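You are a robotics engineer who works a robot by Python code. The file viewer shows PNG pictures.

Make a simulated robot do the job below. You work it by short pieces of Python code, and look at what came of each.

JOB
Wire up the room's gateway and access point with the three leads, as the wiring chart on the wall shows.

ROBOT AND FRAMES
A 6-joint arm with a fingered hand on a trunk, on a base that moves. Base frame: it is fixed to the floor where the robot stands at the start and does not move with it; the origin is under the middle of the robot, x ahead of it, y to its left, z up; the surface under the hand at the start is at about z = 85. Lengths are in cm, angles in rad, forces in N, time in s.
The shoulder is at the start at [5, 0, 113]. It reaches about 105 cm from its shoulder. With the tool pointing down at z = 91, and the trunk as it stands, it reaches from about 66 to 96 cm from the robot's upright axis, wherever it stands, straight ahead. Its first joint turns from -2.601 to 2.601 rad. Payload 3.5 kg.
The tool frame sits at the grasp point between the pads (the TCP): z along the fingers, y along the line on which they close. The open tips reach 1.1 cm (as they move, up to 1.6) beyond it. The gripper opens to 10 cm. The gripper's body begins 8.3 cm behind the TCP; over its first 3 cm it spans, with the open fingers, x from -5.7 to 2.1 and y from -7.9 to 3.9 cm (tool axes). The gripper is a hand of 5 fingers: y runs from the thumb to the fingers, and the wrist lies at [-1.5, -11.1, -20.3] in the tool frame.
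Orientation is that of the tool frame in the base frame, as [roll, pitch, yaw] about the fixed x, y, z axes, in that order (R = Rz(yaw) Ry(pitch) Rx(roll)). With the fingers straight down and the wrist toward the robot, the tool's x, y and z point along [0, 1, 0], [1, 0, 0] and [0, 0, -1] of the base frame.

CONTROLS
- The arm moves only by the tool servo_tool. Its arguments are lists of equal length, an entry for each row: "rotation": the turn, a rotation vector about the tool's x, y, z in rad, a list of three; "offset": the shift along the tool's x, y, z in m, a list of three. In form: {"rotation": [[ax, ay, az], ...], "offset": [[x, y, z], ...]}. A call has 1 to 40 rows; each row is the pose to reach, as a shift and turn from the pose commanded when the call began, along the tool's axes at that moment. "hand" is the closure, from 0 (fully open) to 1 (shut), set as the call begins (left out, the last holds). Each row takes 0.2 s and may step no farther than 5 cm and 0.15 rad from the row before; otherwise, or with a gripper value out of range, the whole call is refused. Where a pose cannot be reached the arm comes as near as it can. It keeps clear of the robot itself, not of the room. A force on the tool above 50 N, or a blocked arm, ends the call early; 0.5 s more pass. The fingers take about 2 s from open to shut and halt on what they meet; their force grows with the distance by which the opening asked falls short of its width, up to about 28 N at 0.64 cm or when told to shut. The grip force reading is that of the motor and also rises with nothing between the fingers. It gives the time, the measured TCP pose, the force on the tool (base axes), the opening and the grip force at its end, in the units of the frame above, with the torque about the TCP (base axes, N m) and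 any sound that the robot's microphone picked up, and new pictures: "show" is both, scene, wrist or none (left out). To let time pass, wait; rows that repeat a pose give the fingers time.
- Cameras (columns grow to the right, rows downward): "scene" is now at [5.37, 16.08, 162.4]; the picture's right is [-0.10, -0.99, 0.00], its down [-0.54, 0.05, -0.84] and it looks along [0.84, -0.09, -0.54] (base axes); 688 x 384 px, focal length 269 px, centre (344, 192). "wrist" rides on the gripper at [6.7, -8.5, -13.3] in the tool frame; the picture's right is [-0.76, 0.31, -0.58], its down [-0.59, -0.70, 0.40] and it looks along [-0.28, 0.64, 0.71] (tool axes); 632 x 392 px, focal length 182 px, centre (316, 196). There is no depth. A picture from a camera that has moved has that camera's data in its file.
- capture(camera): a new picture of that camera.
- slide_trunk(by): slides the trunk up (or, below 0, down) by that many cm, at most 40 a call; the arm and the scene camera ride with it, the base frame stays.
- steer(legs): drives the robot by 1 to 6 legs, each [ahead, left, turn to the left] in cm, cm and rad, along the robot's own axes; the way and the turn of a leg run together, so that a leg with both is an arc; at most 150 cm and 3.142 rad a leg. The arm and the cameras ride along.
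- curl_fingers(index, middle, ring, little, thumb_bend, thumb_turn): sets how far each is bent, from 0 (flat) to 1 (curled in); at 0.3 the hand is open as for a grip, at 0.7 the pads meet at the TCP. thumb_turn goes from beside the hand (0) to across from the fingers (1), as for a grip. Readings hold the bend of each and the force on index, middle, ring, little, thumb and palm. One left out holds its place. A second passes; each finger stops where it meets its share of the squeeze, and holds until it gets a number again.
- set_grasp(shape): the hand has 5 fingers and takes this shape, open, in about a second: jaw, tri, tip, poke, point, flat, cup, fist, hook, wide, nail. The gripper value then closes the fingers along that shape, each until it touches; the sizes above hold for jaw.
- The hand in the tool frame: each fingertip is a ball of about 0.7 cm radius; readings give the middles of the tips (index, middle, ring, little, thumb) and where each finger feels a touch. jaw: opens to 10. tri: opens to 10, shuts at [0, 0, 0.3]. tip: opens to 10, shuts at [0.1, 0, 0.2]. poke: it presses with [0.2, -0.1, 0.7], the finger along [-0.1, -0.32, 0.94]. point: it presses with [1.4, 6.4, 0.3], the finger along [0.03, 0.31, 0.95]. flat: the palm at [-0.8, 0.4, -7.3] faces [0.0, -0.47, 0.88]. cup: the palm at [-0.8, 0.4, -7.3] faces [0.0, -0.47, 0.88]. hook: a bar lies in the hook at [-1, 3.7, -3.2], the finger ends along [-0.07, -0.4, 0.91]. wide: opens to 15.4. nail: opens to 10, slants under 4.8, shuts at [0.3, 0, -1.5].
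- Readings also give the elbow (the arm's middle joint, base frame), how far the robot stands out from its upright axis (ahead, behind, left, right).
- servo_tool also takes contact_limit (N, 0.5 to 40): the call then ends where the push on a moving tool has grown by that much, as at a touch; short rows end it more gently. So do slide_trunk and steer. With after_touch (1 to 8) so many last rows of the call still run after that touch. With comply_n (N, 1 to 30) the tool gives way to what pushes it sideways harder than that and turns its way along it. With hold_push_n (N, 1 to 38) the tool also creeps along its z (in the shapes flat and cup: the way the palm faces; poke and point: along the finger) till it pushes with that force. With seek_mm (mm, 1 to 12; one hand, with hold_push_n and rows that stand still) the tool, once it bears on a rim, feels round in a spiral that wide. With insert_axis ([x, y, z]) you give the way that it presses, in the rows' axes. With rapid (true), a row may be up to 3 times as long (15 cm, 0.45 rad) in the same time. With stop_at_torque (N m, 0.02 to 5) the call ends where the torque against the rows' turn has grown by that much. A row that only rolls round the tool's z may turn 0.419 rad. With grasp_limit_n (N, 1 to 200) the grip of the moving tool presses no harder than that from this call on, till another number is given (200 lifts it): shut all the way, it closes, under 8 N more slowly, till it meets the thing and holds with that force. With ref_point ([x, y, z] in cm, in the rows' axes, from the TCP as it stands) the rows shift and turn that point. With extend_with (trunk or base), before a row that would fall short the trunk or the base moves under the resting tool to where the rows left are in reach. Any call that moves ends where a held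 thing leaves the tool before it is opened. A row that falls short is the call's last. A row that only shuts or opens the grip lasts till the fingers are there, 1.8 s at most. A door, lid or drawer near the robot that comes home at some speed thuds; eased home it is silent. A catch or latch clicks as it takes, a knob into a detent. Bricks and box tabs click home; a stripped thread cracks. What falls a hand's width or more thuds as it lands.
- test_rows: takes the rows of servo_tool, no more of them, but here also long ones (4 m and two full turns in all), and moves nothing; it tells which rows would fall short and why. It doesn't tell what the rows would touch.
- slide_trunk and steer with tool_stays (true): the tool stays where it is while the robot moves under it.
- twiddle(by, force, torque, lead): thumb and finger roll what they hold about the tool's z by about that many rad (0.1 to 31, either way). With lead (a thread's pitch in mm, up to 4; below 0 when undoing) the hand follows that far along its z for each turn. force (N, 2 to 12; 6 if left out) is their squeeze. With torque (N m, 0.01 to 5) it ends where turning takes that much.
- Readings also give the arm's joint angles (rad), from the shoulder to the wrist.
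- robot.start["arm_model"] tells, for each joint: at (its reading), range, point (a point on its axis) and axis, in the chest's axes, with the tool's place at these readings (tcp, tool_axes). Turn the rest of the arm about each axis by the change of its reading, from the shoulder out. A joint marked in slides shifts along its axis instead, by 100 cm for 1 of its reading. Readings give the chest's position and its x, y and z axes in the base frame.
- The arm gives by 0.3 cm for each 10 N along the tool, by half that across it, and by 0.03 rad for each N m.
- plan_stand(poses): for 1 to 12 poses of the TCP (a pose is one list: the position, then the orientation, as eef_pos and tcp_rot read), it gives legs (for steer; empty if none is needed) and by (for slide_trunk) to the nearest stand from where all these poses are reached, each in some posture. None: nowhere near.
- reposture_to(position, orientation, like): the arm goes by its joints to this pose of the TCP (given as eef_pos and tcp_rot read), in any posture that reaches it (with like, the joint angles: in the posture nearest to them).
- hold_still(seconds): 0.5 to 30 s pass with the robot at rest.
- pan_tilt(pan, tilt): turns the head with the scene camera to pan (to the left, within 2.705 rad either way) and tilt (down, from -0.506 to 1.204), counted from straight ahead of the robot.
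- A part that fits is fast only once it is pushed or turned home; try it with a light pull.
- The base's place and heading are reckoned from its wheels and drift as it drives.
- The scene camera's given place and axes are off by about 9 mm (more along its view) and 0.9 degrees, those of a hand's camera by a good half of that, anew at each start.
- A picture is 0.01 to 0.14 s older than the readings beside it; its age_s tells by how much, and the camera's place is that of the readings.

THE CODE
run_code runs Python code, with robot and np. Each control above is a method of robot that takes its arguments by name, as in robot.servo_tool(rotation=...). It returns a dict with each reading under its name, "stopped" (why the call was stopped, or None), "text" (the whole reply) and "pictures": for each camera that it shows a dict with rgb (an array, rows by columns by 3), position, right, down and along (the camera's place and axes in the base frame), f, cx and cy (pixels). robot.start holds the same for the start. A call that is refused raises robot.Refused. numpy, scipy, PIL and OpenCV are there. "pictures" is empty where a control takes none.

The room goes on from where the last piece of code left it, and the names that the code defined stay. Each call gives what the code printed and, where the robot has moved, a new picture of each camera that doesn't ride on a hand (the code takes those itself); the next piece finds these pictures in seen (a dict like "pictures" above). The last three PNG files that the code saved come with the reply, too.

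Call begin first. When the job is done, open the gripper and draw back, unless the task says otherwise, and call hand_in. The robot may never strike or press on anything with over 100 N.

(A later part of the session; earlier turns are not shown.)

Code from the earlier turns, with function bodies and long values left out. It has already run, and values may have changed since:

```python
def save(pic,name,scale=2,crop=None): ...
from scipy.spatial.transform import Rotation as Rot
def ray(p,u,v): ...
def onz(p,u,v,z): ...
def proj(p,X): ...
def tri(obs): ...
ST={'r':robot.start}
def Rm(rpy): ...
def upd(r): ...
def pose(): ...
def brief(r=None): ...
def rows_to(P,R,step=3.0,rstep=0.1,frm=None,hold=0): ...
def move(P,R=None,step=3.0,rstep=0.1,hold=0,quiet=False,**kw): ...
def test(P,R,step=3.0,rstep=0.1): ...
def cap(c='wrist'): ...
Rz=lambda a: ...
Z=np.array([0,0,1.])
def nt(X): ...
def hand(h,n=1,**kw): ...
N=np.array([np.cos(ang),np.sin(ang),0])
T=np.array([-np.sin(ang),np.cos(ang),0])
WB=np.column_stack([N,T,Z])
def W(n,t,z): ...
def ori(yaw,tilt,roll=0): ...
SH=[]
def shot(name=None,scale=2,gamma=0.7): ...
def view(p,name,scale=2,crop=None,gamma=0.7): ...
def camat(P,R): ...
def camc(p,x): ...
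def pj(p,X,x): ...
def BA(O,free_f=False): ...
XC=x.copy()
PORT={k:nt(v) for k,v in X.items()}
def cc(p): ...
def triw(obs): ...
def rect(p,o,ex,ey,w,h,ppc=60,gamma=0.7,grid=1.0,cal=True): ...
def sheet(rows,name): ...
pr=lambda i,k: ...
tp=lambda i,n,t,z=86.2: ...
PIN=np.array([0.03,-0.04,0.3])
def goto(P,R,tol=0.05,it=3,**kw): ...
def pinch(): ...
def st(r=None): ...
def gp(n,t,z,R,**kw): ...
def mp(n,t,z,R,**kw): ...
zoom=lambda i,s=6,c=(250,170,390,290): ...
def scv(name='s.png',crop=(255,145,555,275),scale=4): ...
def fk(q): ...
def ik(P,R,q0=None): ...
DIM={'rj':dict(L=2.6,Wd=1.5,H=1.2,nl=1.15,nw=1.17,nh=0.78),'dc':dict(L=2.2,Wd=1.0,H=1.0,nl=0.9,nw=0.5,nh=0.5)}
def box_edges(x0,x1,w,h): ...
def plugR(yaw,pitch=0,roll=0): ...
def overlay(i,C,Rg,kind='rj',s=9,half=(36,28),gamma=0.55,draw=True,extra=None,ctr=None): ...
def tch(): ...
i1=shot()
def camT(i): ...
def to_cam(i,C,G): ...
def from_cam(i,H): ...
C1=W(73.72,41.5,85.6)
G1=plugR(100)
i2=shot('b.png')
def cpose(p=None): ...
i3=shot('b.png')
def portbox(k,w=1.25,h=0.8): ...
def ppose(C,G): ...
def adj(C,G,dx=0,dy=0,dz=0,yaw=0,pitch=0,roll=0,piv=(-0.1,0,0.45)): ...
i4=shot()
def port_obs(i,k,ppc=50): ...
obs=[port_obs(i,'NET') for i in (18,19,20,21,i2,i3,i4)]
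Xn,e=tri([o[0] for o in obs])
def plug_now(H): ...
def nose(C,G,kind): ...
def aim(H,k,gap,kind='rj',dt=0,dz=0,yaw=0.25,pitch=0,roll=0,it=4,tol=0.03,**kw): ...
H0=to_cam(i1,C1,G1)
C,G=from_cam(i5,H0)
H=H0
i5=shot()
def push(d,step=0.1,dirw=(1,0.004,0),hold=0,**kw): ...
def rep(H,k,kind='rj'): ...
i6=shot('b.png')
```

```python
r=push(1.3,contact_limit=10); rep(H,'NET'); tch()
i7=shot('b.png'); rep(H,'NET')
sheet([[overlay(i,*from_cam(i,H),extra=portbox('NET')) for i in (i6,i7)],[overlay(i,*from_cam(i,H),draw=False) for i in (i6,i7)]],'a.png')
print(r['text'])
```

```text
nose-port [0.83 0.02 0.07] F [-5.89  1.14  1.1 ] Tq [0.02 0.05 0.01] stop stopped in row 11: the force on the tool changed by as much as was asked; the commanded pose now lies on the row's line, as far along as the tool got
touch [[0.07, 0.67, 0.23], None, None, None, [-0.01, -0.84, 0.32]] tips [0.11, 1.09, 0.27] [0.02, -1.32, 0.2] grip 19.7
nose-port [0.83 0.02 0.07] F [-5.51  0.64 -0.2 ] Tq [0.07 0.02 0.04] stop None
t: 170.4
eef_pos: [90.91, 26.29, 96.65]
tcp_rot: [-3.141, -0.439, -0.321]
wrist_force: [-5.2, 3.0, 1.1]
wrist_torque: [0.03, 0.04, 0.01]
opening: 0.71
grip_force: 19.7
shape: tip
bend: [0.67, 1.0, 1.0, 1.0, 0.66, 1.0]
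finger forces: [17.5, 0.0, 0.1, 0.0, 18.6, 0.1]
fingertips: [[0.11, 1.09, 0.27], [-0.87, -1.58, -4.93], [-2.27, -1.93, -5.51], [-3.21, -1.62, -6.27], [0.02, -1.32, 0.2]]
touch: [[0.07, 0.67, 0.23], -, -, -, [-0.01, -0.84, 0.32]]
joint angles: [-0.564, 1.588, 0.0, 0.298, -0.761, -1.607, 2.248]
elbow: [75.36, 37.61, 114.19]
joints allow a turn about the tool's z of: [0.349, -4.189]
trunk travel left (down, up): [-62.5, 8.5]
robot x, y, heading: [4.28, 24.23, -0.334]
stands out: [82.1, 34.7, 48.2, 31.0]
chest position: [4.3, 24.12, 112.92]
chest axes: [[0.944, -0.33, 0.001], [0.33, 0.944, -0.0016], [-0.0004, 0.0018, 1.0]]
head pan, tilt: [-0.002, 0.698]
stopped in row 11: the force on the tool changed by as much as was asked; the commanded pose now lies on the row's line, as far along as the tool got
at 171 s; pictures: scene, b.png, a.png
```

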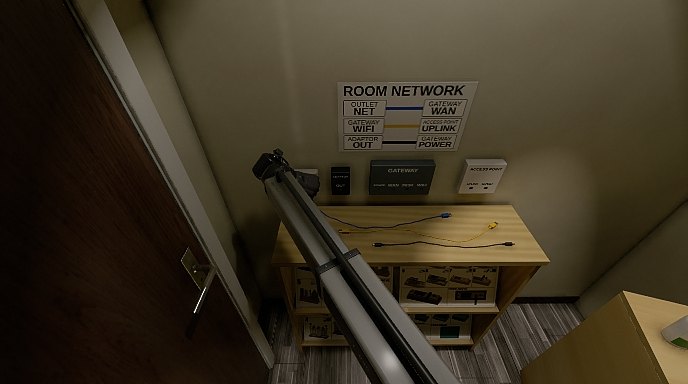

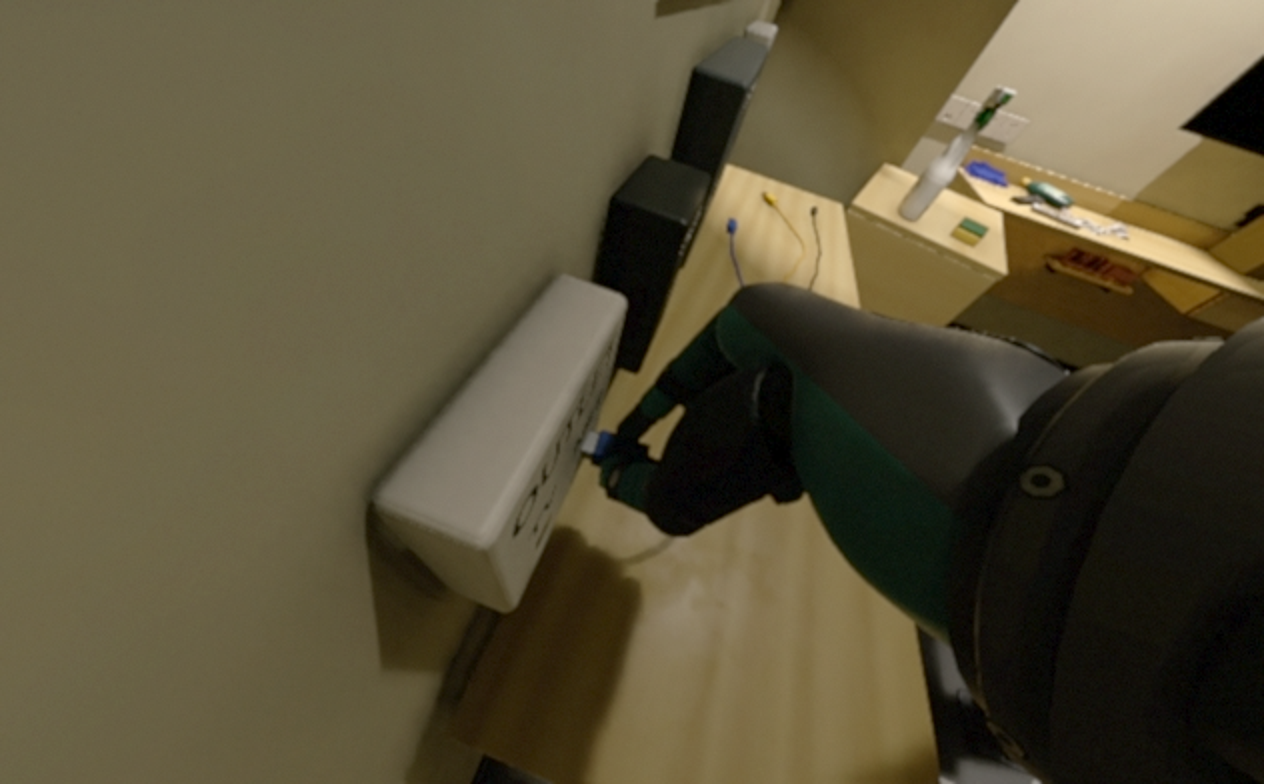

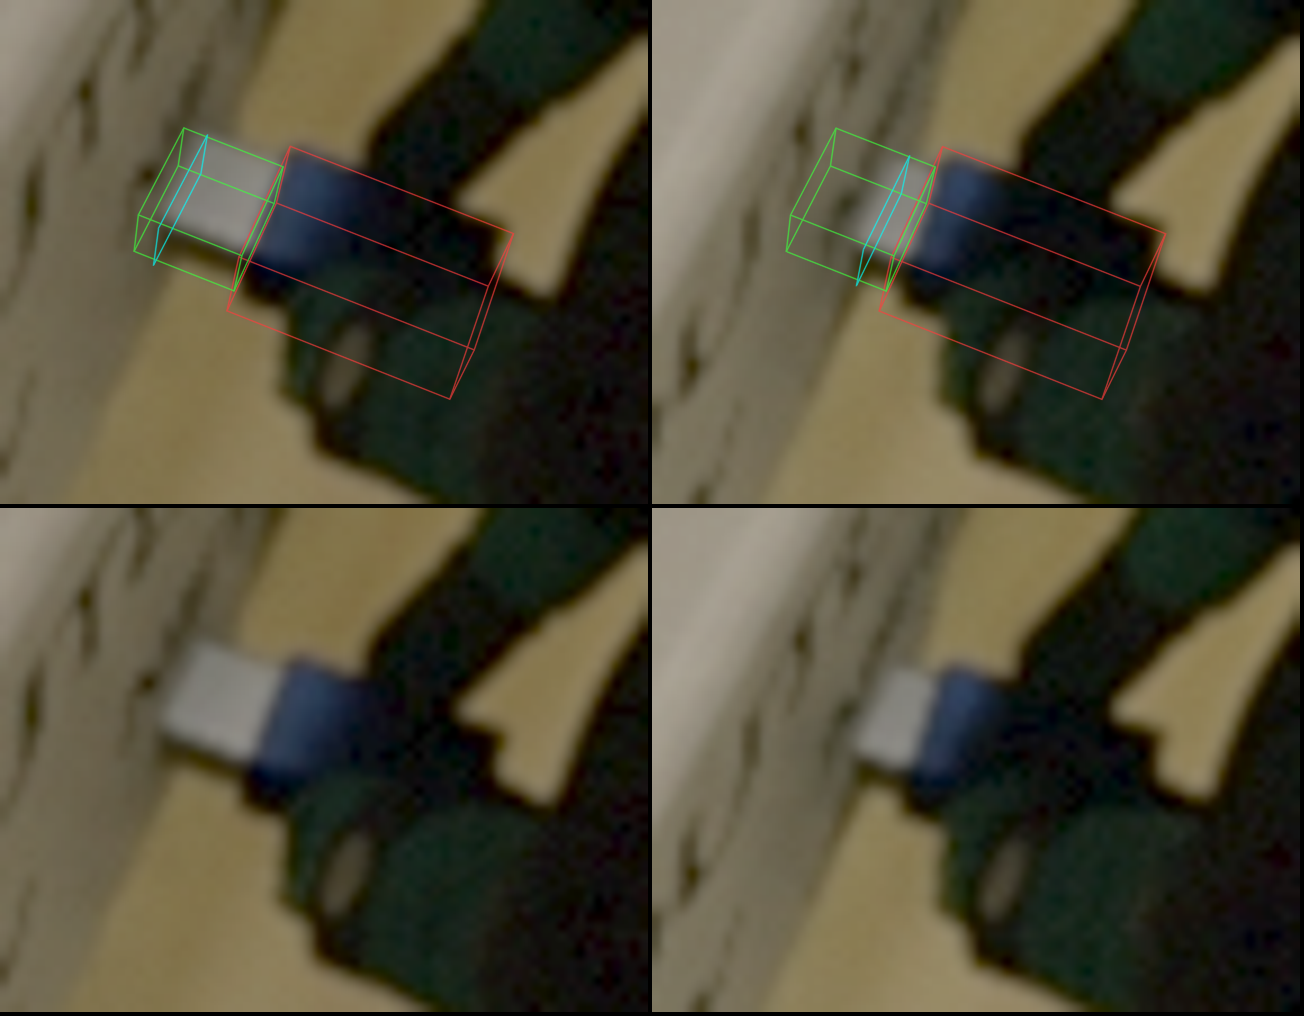

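```python
r=push(1.2,contact_limit=12); rep(H,'NET'); tch()
i8=shot(); rep(H,'NET')
sheet([[overlay(i,*from_cam(i,H),extra=portbox('NET')) for i in (i7,i8)],[overlay(i,*from_cam(i,H),draw=False) for i in (i7,i8)]],'a.png')
print(r['text'][-400:]); print([k for k in r])
```

```text
nose-port [ 1.37  0.04 -0.04] F [-7.21  0.05 -0.1 ] Tq [ 0.01 -0.02  0.05] stop stopped in row 12: the force on the tool changed by as much as was asked; the commanded pose now lies on the row's line, as far along as the tool got
  >> heard: snap
touch [[0.19, 0.74, 0.24], None, None, None, [0.16, -0.85, 0.22]] tips [0.14, 0.94, 0.19] [0.06, -1.32, 0.21] grip 20.1
nose-port [ 1.37  0.02 -0.06] F [-7.16  1.13  1.7 ] Tq [ 0.   -0.01  0.06] stop None

robot x, y, heading: [4.29, 24.23, -0.334]
stands out: [82.7, 34.7, 48.3, 31.0]
chest position: [4.3, 24.13, 112.92]
chest axes: [[0.944, -0.3301, 0.0011], [0.3301, 0.944, -0.0016], [-0.0005, 0.0019, 1.0]]
head pan, tilt: [-0.002, 0.698]
heard: snap
stopped in row 12: the force on the tool changed by as much as was asked; the commanded pose now lies on the row's line, as far along as the tool got
['stopped', 'text', 't', 'eef_pos', 'tcp_rot', 'wrist_force', 'wrist_torque', 'opening', 'grip_force', 'shape', 'bend', 'finger forces', 'fingertips', 'touch', 'joint angles', 'elbow', "joints allow a turn about the tool's z of", 'trunk travel left (down, up)', 'robot x, y, heading', 'stands out', 'chest position', 'chest axes', 'head pan, tilt', 'heard', 'stopped in row 12', 'pictures']
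at 174 s; pictures: scene, a.png
```

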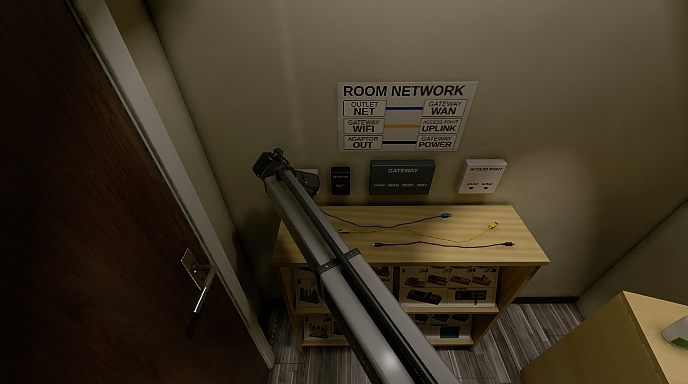

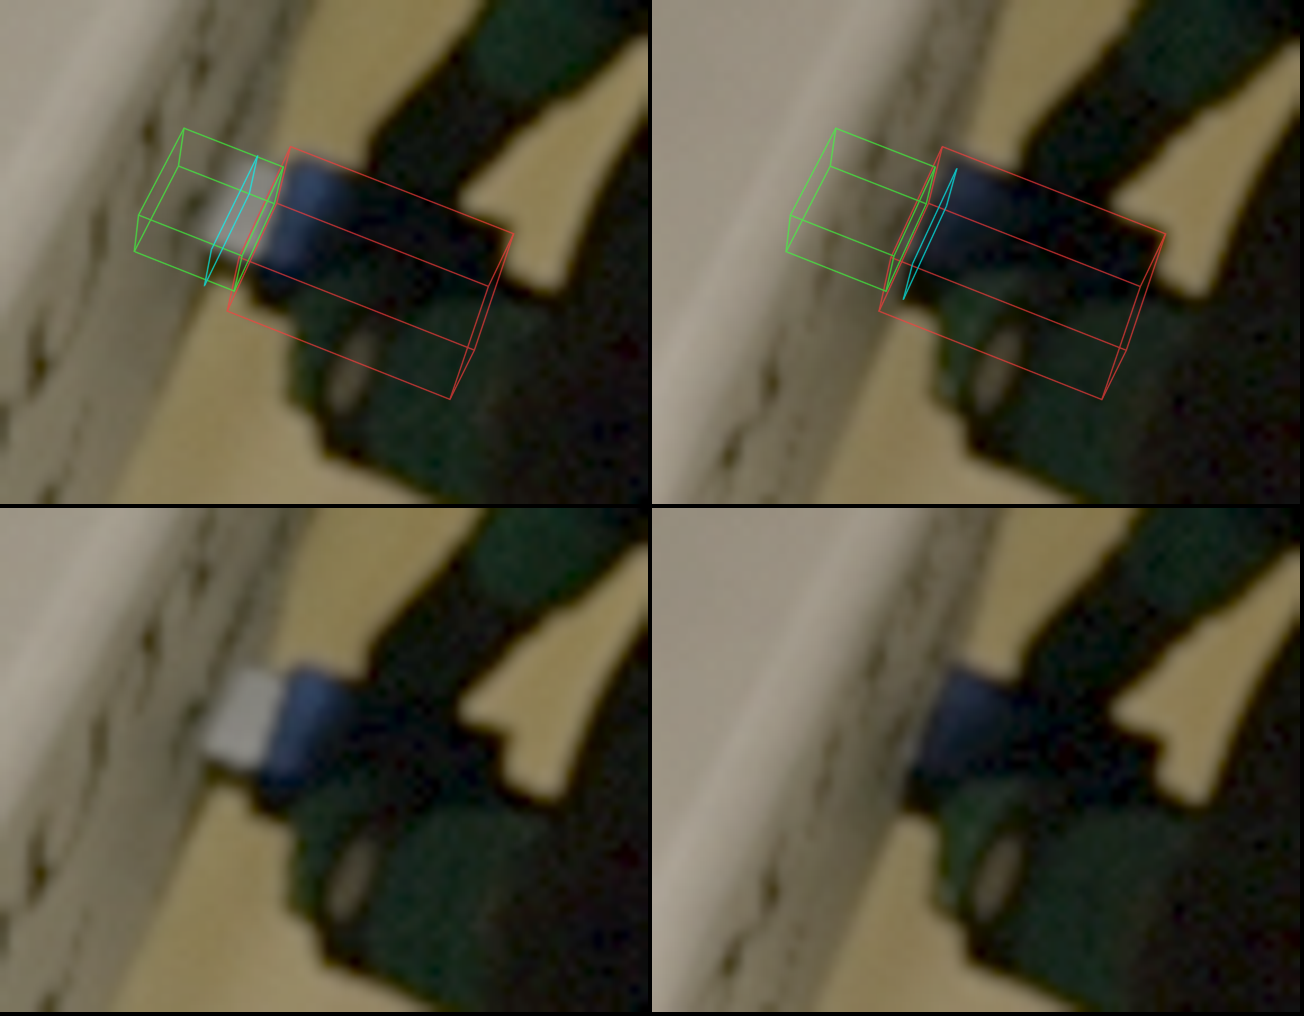

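```python
r=push(-0.15,step=0.05,hold=2); rep(H,'NET')
r=push(-0.2,step=0.04,hold=2,contact_limit=3); rep(H,'NET')
upd(robot.hold_still(seconds=0.6)); rep(H,'NET')
```

```text
nose-port [ 1.28 -0.06  0.11] F [-5.88  2.63  1.3 ] Tq [0.02 0.05 0.04] stop None
nose-port [ 1.17 -0.03  0.09] F [0.11 1.2  0.7 ] Tq [-0.03  0.03  0.07] stop stopped in row 6: the force on the tool changed by as much as was asked; the commanded pose now lies on the row's line, as far along as the tool got
nose-port [ 1.17 -0.04  0.09] F [-0.8  1.1  0.3] Tq [0.02 0.03 0.03] stop None
at 178 s; pictures: scene
```

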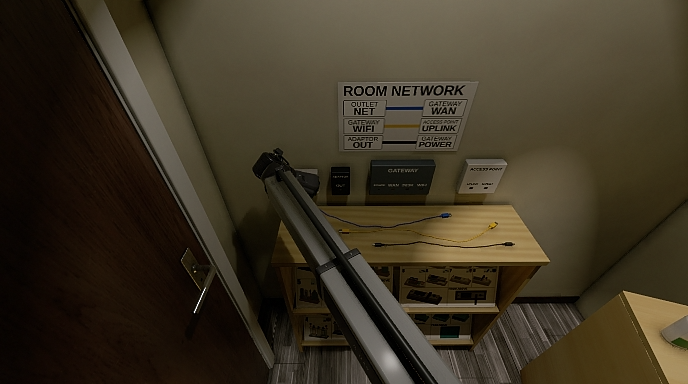

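```python
r=push(-0.25,step=0.04,hold=2,contact_limit=3); rep(H,'NET')
upd(robot.hold_still(seconds=0.6)); rep(H,'NET')
ia=shot()
r=push(0.5,step=0.05,contact_limit=10); rep(H,'NET')
r=push(-0.12,step=0.06,hold=1); rep(H,'NET')
hand(0.72,3); st()
ib=shot()
P,R=pose(); move(P+W(-1.0,0,2.5),R,step=0.7,quiet=True,contact_limit=4); st()
move(P+W(-5,0,6),R,step=1.5,quiet=True); st()
ic=shot('b.png')
Cs=W(*(PORT['NET']+[-1.275-0.08,0,0]));Gs=plugR(0.25)
sheet([[overlay(i,Cs,Gs,draw=False) for i in (ia,ib)],[overlay(ic,Cs,Gs),overlay(ic,Cs,Gs,draw=False)]],'a.png')
```

```text
nose-port [ 1.11 -0.03  0.07] F [ 1.55 -0.21  1.3 ] Tq [0.   0.02 0.02] stop stopped in row 5: the force on the tool changed by as much as was asked; the commanded pose now lies on the row's line, as far along as the tool got
nose-port [ 1.11 -0.03  0.07] F [2.2  1.29 1.3 ] Tq [0.   0.   0.01] stop None
nose-port [1.34 0.04 0.12] F [-6.71  0.44  2.2 ] Tq [0.06 0.02 0.01] stop None
nose-port [1.3  0.04 0.11] F [-4.69  1.34  2.9 ] Tq [ 0.03 -0.01  0.  ] stop None
t 186.7 tcp [77.81 54.63 96.62] pinch [77.96 54.66 96.33] yaw 0.4 tilt 24.9 roll -0.0 F [0.6  0.42 1.  ] open 2.67 ff [0.0, 0.1, 0.1, 0.0, 0.0, 0.0] stop None []
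t 188.7 tcp [77.   54.74 99.  ] pinch [77.15 54.76 98.71] yaw 0.5 tilt 24.9 roll -0.0 F [ 0.35 -0.09  0.3 ] open 2.67 ff [0.0, 0.0, 0.0, 0.1, 0.0, 0.1] stop None []
t 189.9 tcp [ 72.83  54.59 102.68] pinch [ 72.97  54.61 102.39] yaw 0.5 tilt 25.2 roll -0.0 F [-0.16 -0.16 -0.6 ] open 2.67 ff [0.1, 0.1, 0.0, 0.0, 0.1, 0.0] stop None []
at 190 s; pictures: scene, b.png, a.png
```

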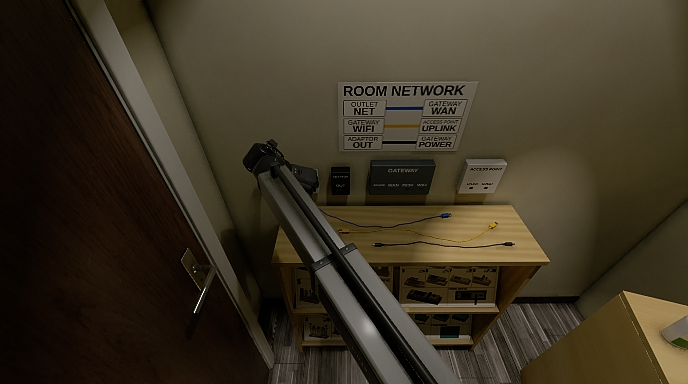

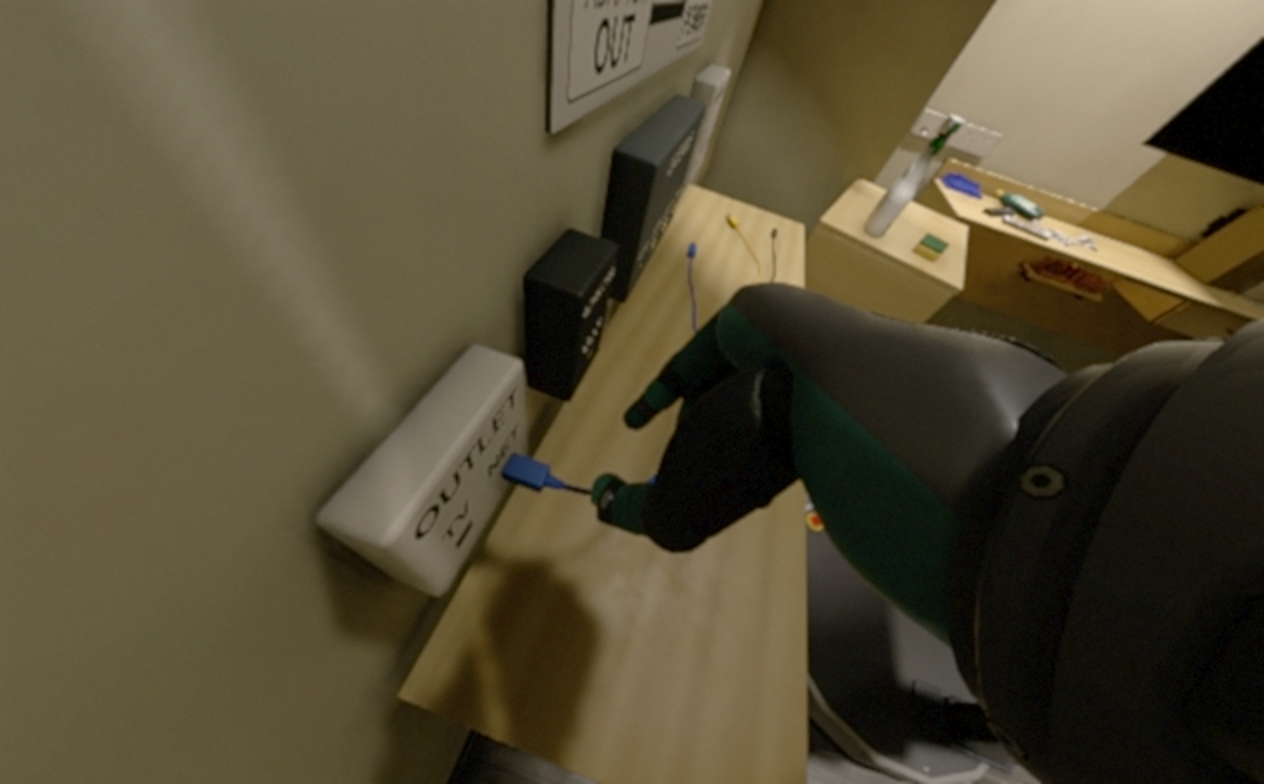

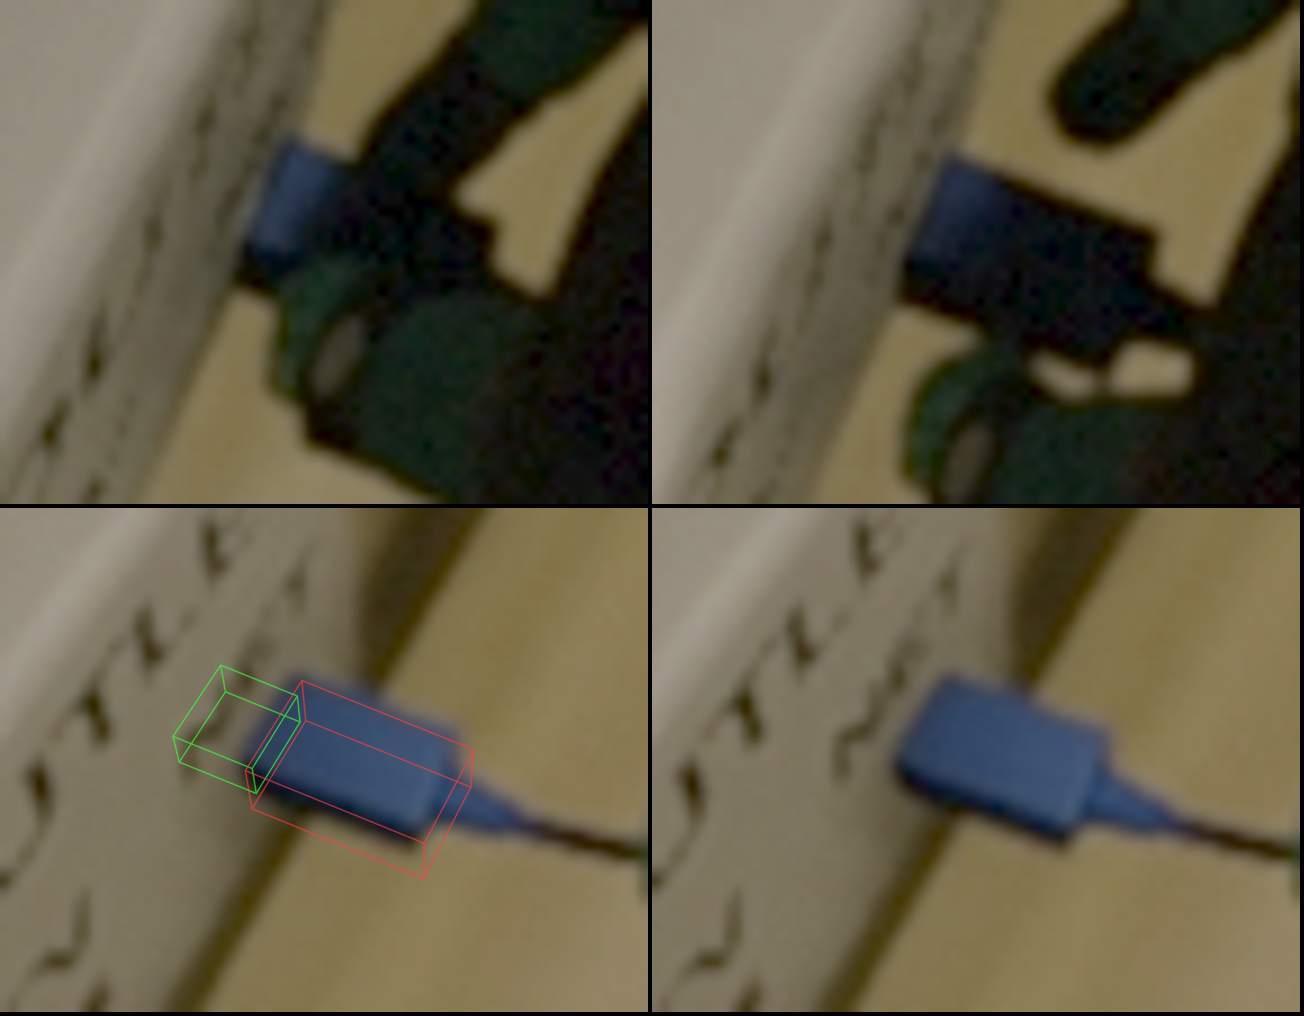

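```python
mp(66,48,104,ori(45,25)); mp(62,24,97,ori(85,22,10))
a=shot('a.png')
mp(60.6,28.5,90,ori(90,25))
b=shot('b.png')
sheet([[overlay(i,W(60.6,29.9,85.5),plugR(90),'dc') for i in (a,b)],[rect(SH[i],W(60.6,29.9,86.0),-T,N,8,4,80) for i in (a,b)]],'c.png')
```

```text
t 192.4 tcp [ 65.77  47.71 104.31] pinch [ 65.86  47.83 104.02] yaw 45.2 tilt 25.1 roll -0.0 F [ 0.88  0.2  -0.2 ] open 2.66 ff [0.1, 0.0, 0.0, 0.0, 0.0, 0.0] stop None []
t 194.7 tcp [62.03 23.74 97.12] pinch [61.97 23.88 96.84] yaw 84.7 tilt 22.2 roll -10.0 F [-0.    0.32  0.4 ] open 2.66 ff [0.1, 0.0, 0.1, 0.0, 0.0, 0.0] stop None []
t 196.2 tcp [60.68 28.45 90.32] pinch [60.66 28.6  90.03] yaw 90.3 tilt 25.2 roll -0.2 F [ 0.   -0.32  0.6 ] open 2.66 ff [0.1, 0.1, 0.0, 0.0, 0.1, 0.0] stop None []
at 197 s; pictures: scene, a.png, b.png, c.png
```

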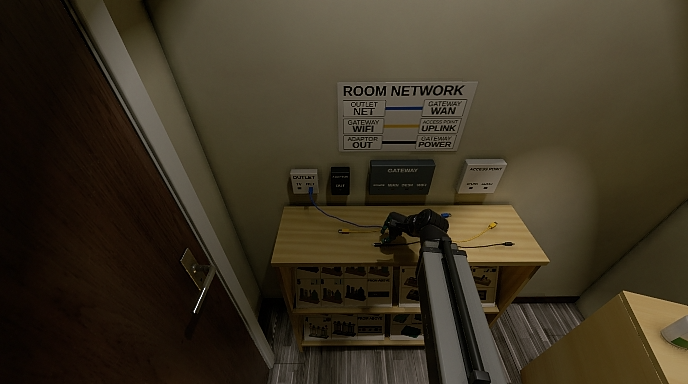

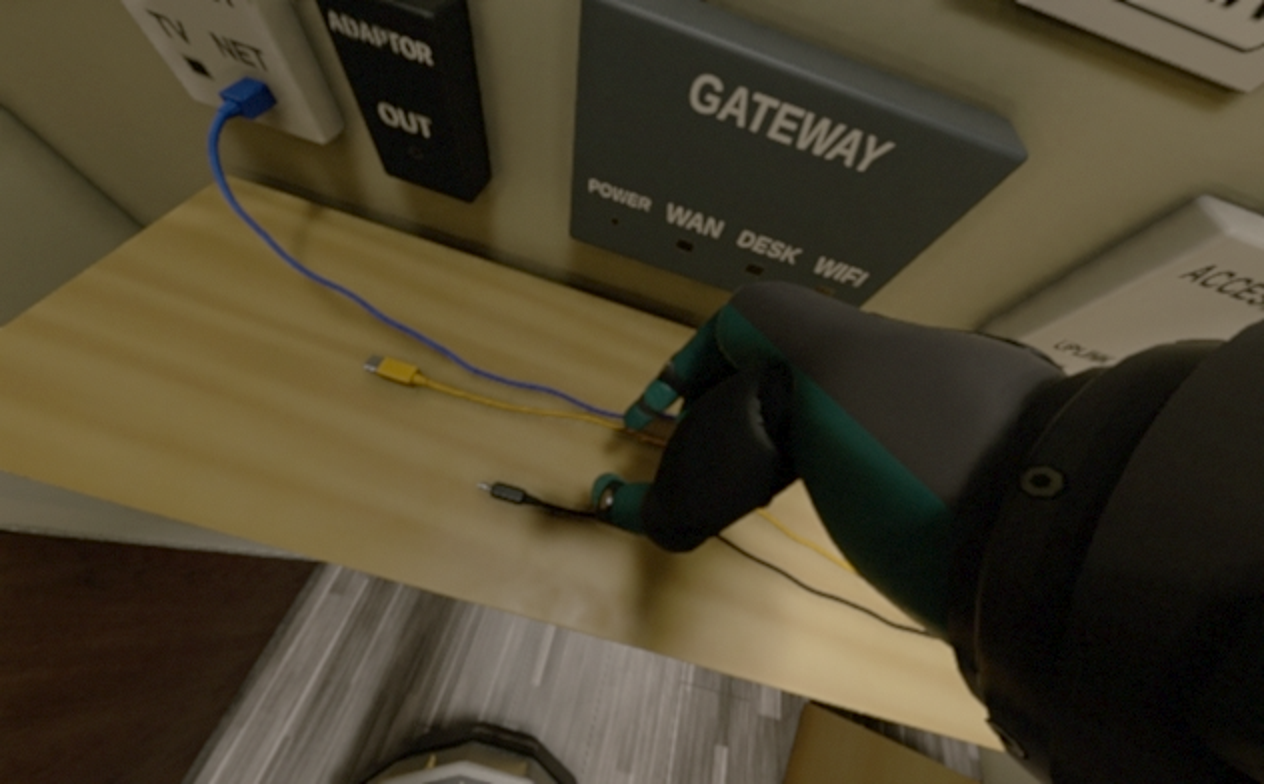

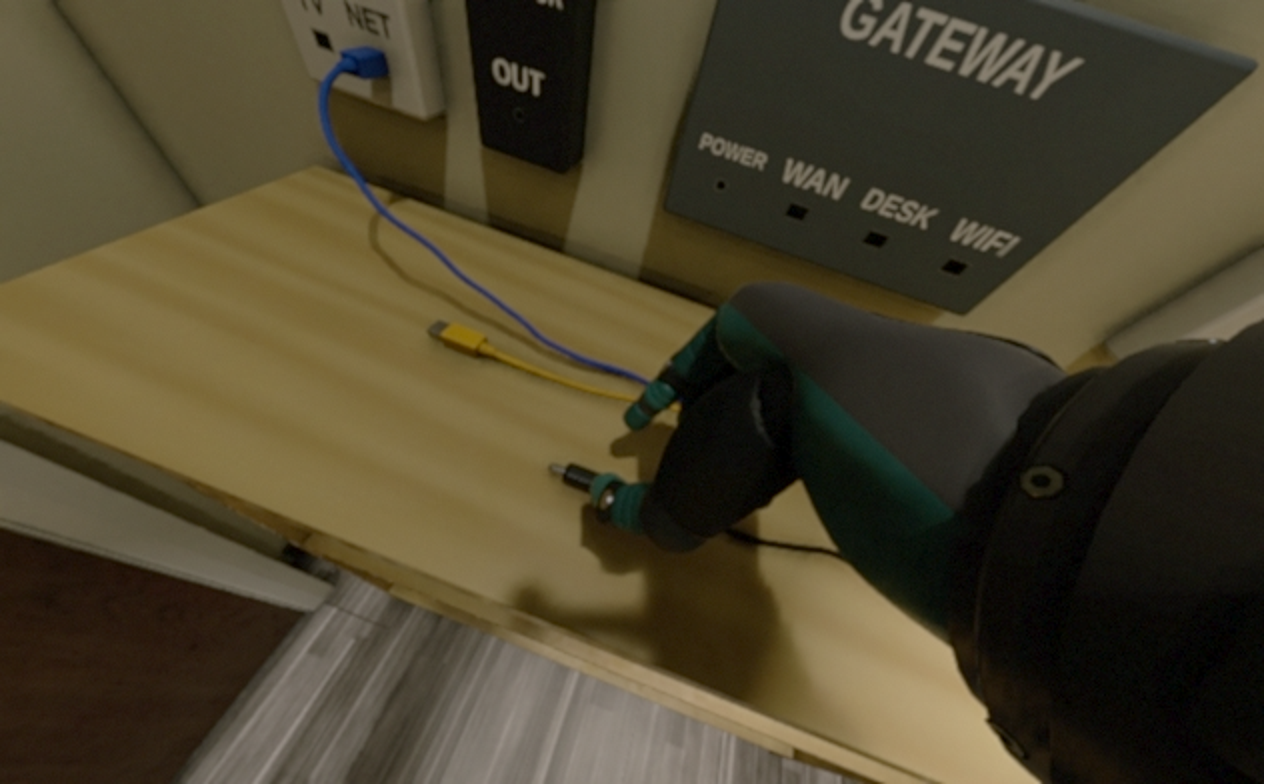

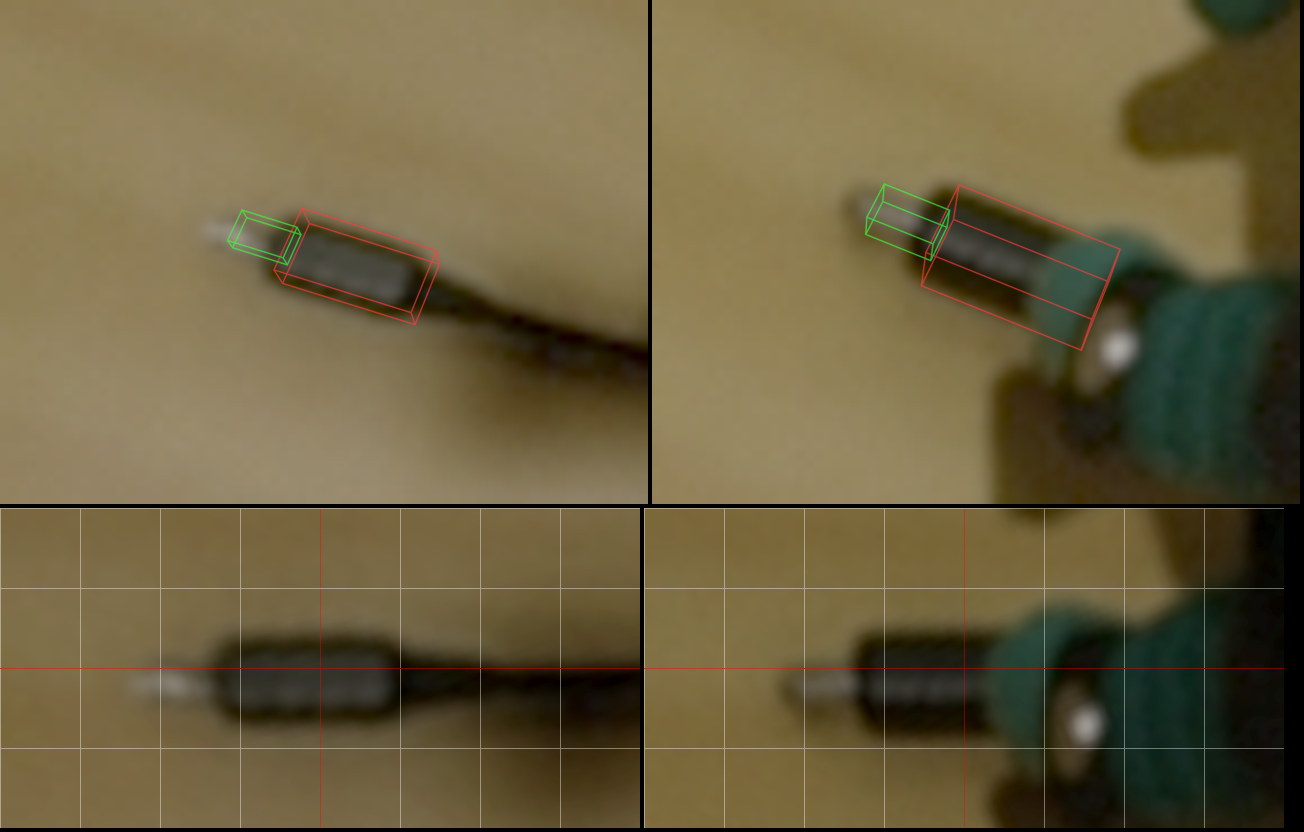

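```python
DIM['dc'].update(L=2.2,Wd=1.0,H=1.0,nl=0.95)
def cgo(n,t,z,R,it=3,tol=0.06,**kw):
    "move the pinch point using the camera's less noisy pose"
    Pt=W(n,t,z)-R@PIN
    for j in range(it):
        P0,R0=cpose()
        if j and np.linalg.norm(Pt-P0)<tol: break
        rot,off=rows_to(Pt,R,kw.get('step',1.0),0.06,frm=(P0,R0))
        r=upd(robot.servo_tool(rotation=rot,offset=off,**{k:v for k,v in kw.items() if k!='step'}))
        if r['stopped']: print('STOP',r['stopped'][:60]); break
    P0,R0=cpose(); print('cam pinch',nt(P0+R0@PIN)); st()
def down(d=1.5,lim=3.0):
    r=push(d,step=0.1,dirw=(0,0,-1),contact_limit=lim); P0,R0=cpose(); print('cam pinch',nt(P0+R0@PIN)); st(); tch(); return r
Rp=ori(90,22,4)
cgo(60.55,29.85,86.7,Rp); down(1.5,4)
i0=shot()
hand(1.0,1,grasp_limit_n=12); r=hand(1.0,6); st(); tch()
i1=shot(); st()
C0=W(60.55,30.1,85.5);G0=plugR(90)
sheet([[overlay(i0,C0,G0,'dc'),overlay(i1,C0,G0,'dc')],[overlay(i0,C0,G0,'dc',draw=False),overlay(i1,C0,G0,'dc',draw=False)]],'a.png')
```

```text
cam pinch [60.57 29.88 86.68]
t 198.0 tcp [60.62 29.74 86.84] pinch [60.58 29.87 86.55] yaw 90.2 tilt 22.2 roll -3.9 F [ 0.44 -0.06  0.3 ] open 2.66 ff [0.1, 0.0, 0.0, 0.0, 0.0, 0.0] stop None []
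cam pinch [60.56 29.91 86.  ]
t 200.6 tcp [60.62 29.75 86.32] pinch [60.58 29.88 86.03] yaw 90.2 tilt 22.0 roll -3.9 F [0.97 0.55 2.3 ] open 2.66 ff [1.8, 0.1, 0.1, 0.0, 0.1, 0.0] stop stopped in row 10: the force on the tool changed by as much as was asked; the commanded pose now lies on the row's line, as far along as the tool got []
touch [[-0.47, 2.57, 1.0], None, None, None, None] tips [0.07, 2.14, 0.46] [-0.05, -2.18, 0.18] grip 0.0
t 204.5 tcp [60.57 29.54 86.41] pinch [60.63 29.65 86.06] yaw 90.2 tilt 22.1 roll -3.9 F [-0.34 -1.17  1.1 ] open 0.7 ff [5.5, 0.0, 0.1, 0.0, 6.0, 0.0] stop None []
touch [[0.13, 0.68, 0.32], None, None, None, [0.0, -0.5, 0.29]] tips [-0.01, 1.23, 0.37] [-0.05, -1.05, 0.34] grip 5.2
t 205.0 tcp [60.57 29.54 86.41] pinch [60.63 29.65 86.06] yaw 90.2 tilt 22.1 roll -3.9 F [ 0.17 -0.79 -0.5 ] open 0.7 ff [5.5, 0.0, 0.0, 0.1, 6.0, 0.0] stop None []
at 205 s; pictures: scene, a.png
```

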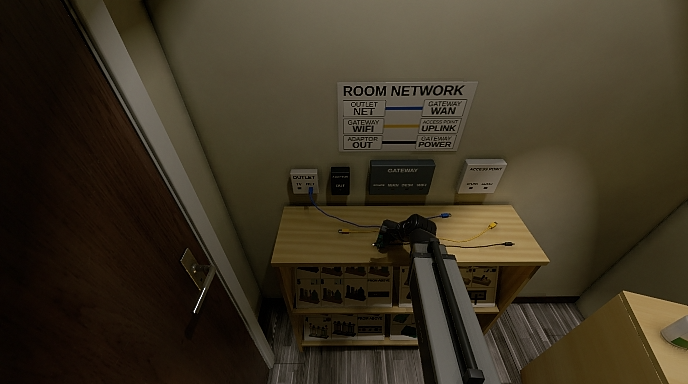

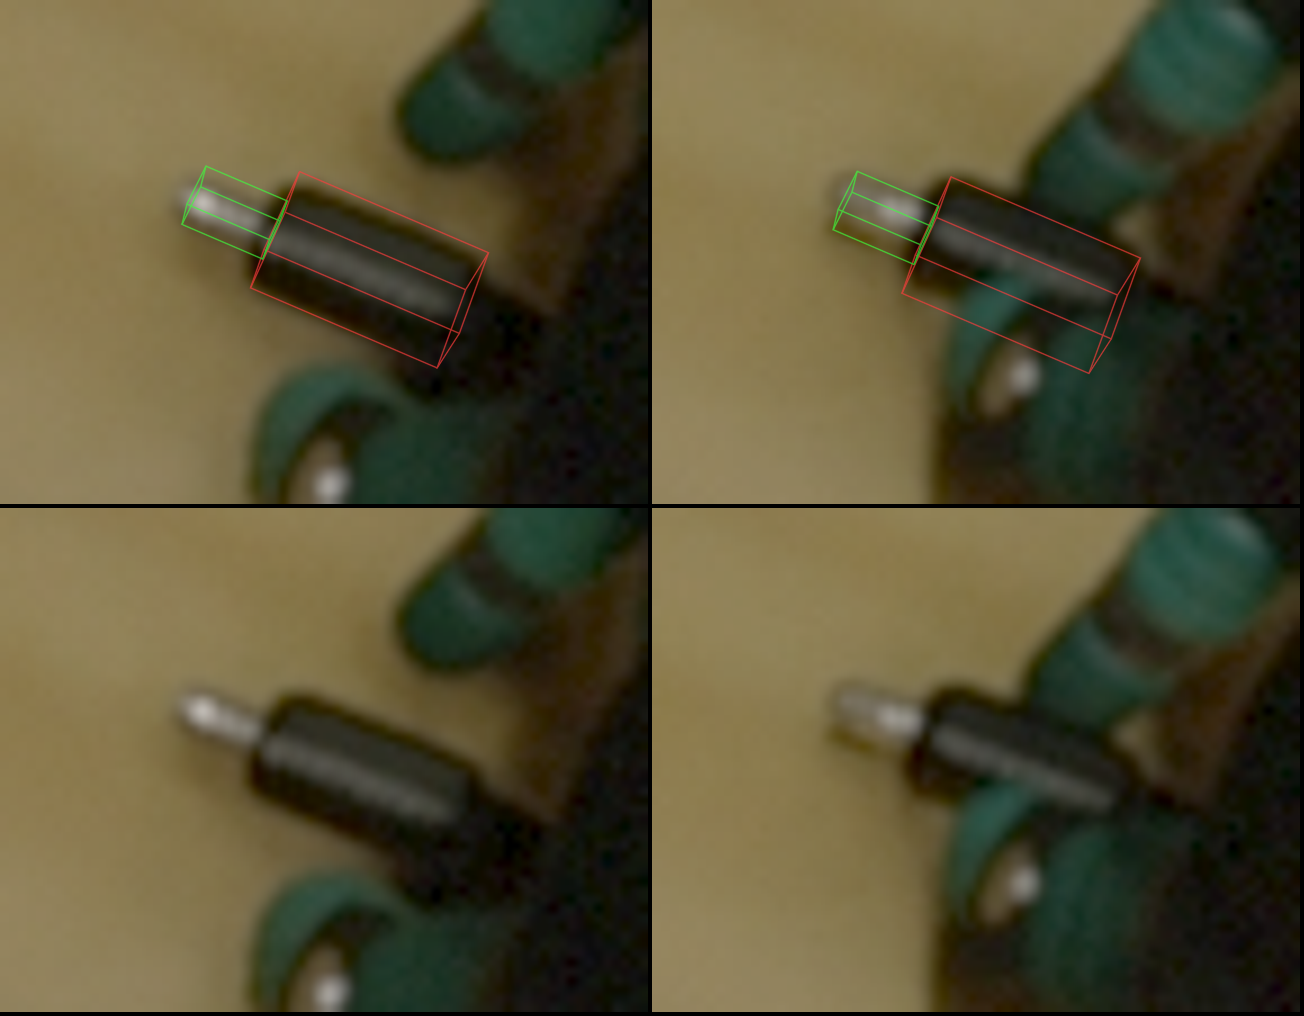

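```python
hand(1.0,1,grasp_limit_n=20); r=hand(1.0,6); st(); tch()
i2=shot(); st()
sheet([[overlay(i1,C0,G0,'dc'),overlay(i2,C0,G0,'dc')],[overlay(i1,C0,G0,'dc',draw=False),overlay(i2,C0,G0,'dc',draw=False)]],'a.png')
print(r['text'])
```

```text
t 207.0 tcp [60.57 29.54 86.4 ] pinch [60.75 29.74 86.16] yaw 90.2 tilt 22.1 roll -3.9 F [-0.02 -0.85  0.6 ] open 0.85 ff [8.4, 0.1, 0.1, 0.1, 8.5, 0.0] stop None []
touch [[0.05, 0.87, 0.21], None, None, None, [0.12, -0.38, 0.3]] tips [0.1, 1.28, 0.29] [0.08, -0.89, 0.28] grip 8.9
t 207.5 tcp [60.57 29.54 86.41] pinch [60.75 29.74 86.17] yaw 90.2 tilt 22.1 roll -3.9 F [-0.54  0.66  0.6 ] open 0.85 ff [8.3, 0.0, 0.1, 0.0, 8.5, 0.0] stop None []
t: 207.0
eef_pos: [66.89, 8.19, 86.4]
tcp_rot: [-3.068, -0.384, 1.215]
wrist_force: [-0.3, -0.8, 0.6]
mean force: [0.04, -0.2, 0.32]
wrist_torque: [0.01, -0.01, 0.0]
opening: 0.85
grip_force: 8.9
shape: tip
bend: [0.66, 1.0, 1.0, 1.0, 0.69, 1.0]
finger forces: [8.4, 0.1, 0.1, 0.1, 8.5, 0.0]
fingertips: [[0.1, 1.28, 0.29], [-0.77, -1.57, -4.89], [-2.32, -1.94, -5.51], [-3.25, -1.75, -6.21], [0.08, -0.89, 0.28]]
touch: [[0.05, 0.87, 0.21], -, -, -, [0.12, -0.38, 0.3]]
joint angles: [0.065, 1.414, 0.0, 0.023, 0.457, -0.874, -0.129]
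elbow: [45.67, 6.7, 106.81]
joints allow a turn about the tool's z of: [2.269, -2.269]
trunk travel left (down, up): [-62.5, 8.5]
robot x, y, heading: [4.28, 24.23, -0.334]
stands out: [69.0, 34.7, 31.2, 31.0]
chest position: [4.18, 23.99, 112.93]
chest axes: [[0.944, -0.3299, 0.0007], [0.3299, 0.944, -0.0006], [-0.0005, 0.0008, 1.0]]
head pan, tilt: [-0.002, 0.698]
at 208 s; pictures: scene, a.png
```

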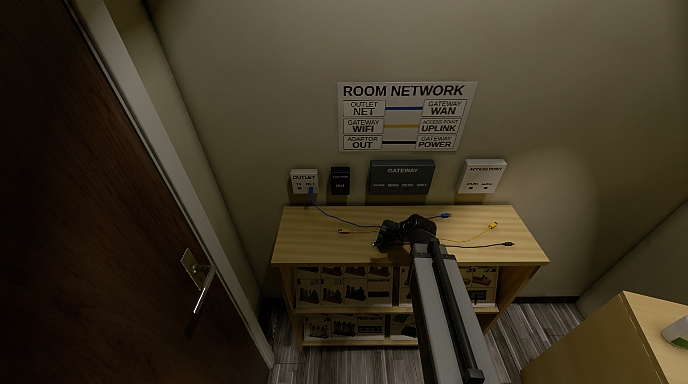

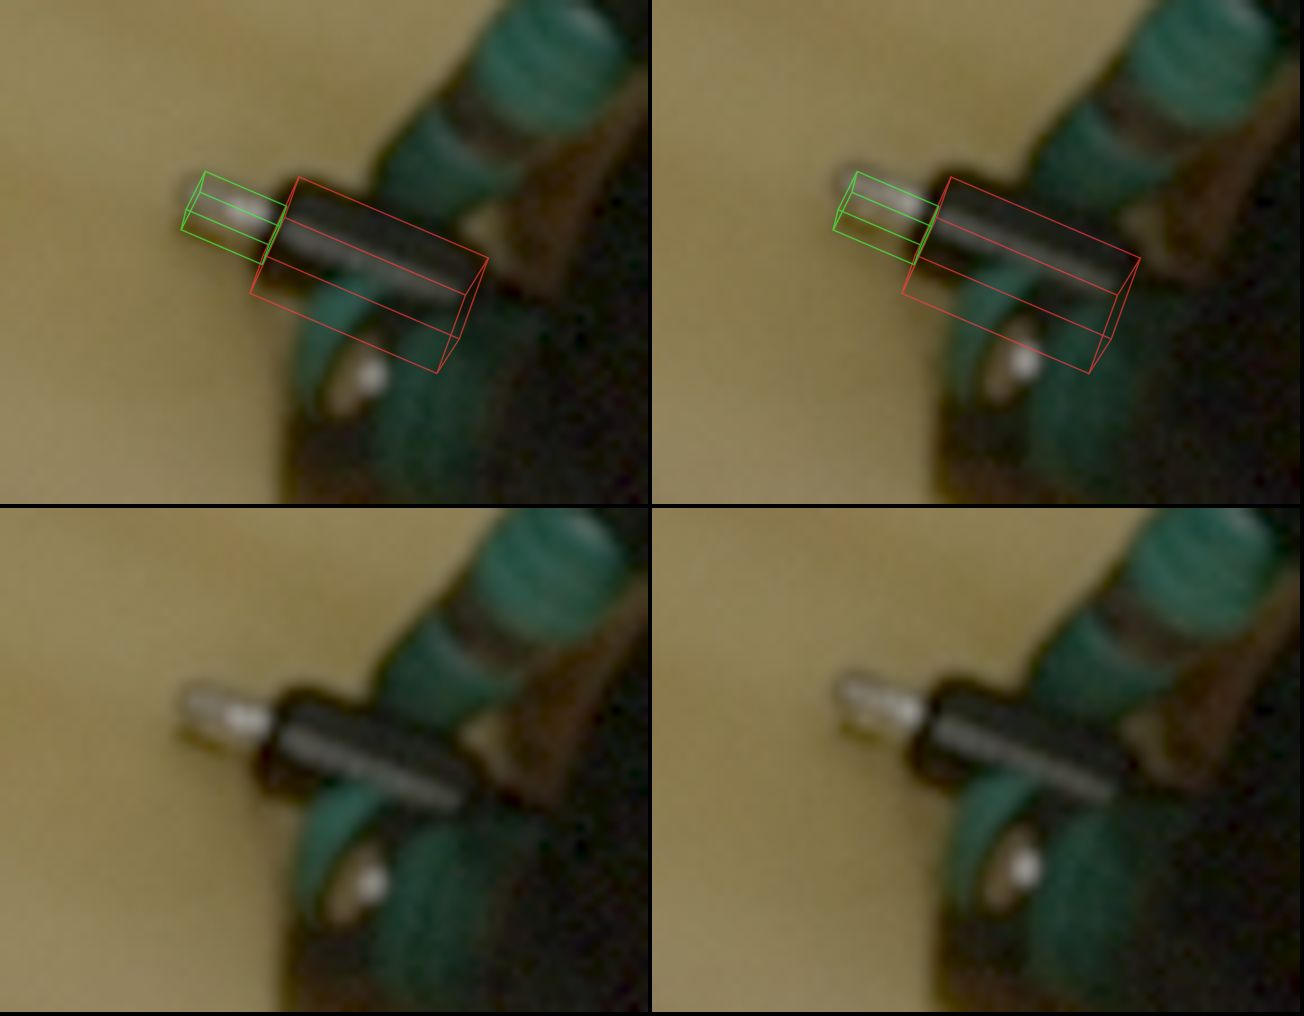

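```python
C1=W(60.75,30.1,85.5);G1=plugR(90); H0=to_cam(i2,C1,G1); iref=i2
mp(60.6,30.3,88,Rp,step=0.7); tch()
j1=shot()
mp(62,38,94,ori(85,22,4),step=1.5)
mp(67,46,97,ori(50,22,4),step=1.5,rstep=0.06)
j2=shot()
mp(72.5,43.4,96.5,ori(0,22,4),step=1.0,rstep=0.06)
j3=shot('b.png'); tch()
sheet([[overlay(iref,C1,G1,'dc'),overlay(j1,*from_cam(j1,H0),'dc')],[overlay(j2,*from_cam(j2,H0),'dc'),overlay(j3,*from_cam(j3,H0),'dc')]],'a.png')
s3=scv()
```

```text
t 208.5 tcp [60.73 30.39 88.15] pinch [60.91 30.58 87.91] yaw 89.6 tilt 21.9 roll -3.9 F [ 0.19 -0.25  0.2 ] open 0.85 ff [8.4, 0.0, 0.1, 0.1, 8.3, 0.0] stop None []
touch [[0.17, 0.77, 0.28], None, None, None, [0.07, -0.32, 0.35]] tips [0.1, 1.28, 0.29] [0.08, -0.89, 0.28] grip 8.8
t 210.9 tcp [61.98 37.79 94.21] pinch [62.17 37.97 93.97] yaw 85.3 tilt 21.8 roll -3.9 F [-0.45  0.37  0.3 ] open 0.85 ff [8.4, 0.0, 0.0, 0.0, 8.4, 0.1] stop None []
t 213.6 tcp [66.99 45.78 97.29] pinch [67.17 45.98 97.02] yaw 49.9 tilt 22.0 roll -3.9 F [-0.27 -1.05 -0.6 ] open 0.38 ff [9.3, 0.0, 0.0, 0.0, 9.2, 0.0] stop None []
t 217.7 tcp [72.24 43.44 96.91] pinch [72.51 43.42 96.64] yaw -0.4 tilt 21.8 roll -4.2 F [-0.22  0.35  0.9 ] open 0.38 ff [9.7, 0.1, 0.0, 0.1, 9.6, 0.0] stop None []
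touch [[0.14, 0.57, 0.34], None, None, None, [0.1, -0.58, 0.3]] tips [0.19, 1.09, 0.3] [0.11, -1.03, 0.4] grip 8.6
at 218 s; pictures: scene, b.png, a.png, s.png
```

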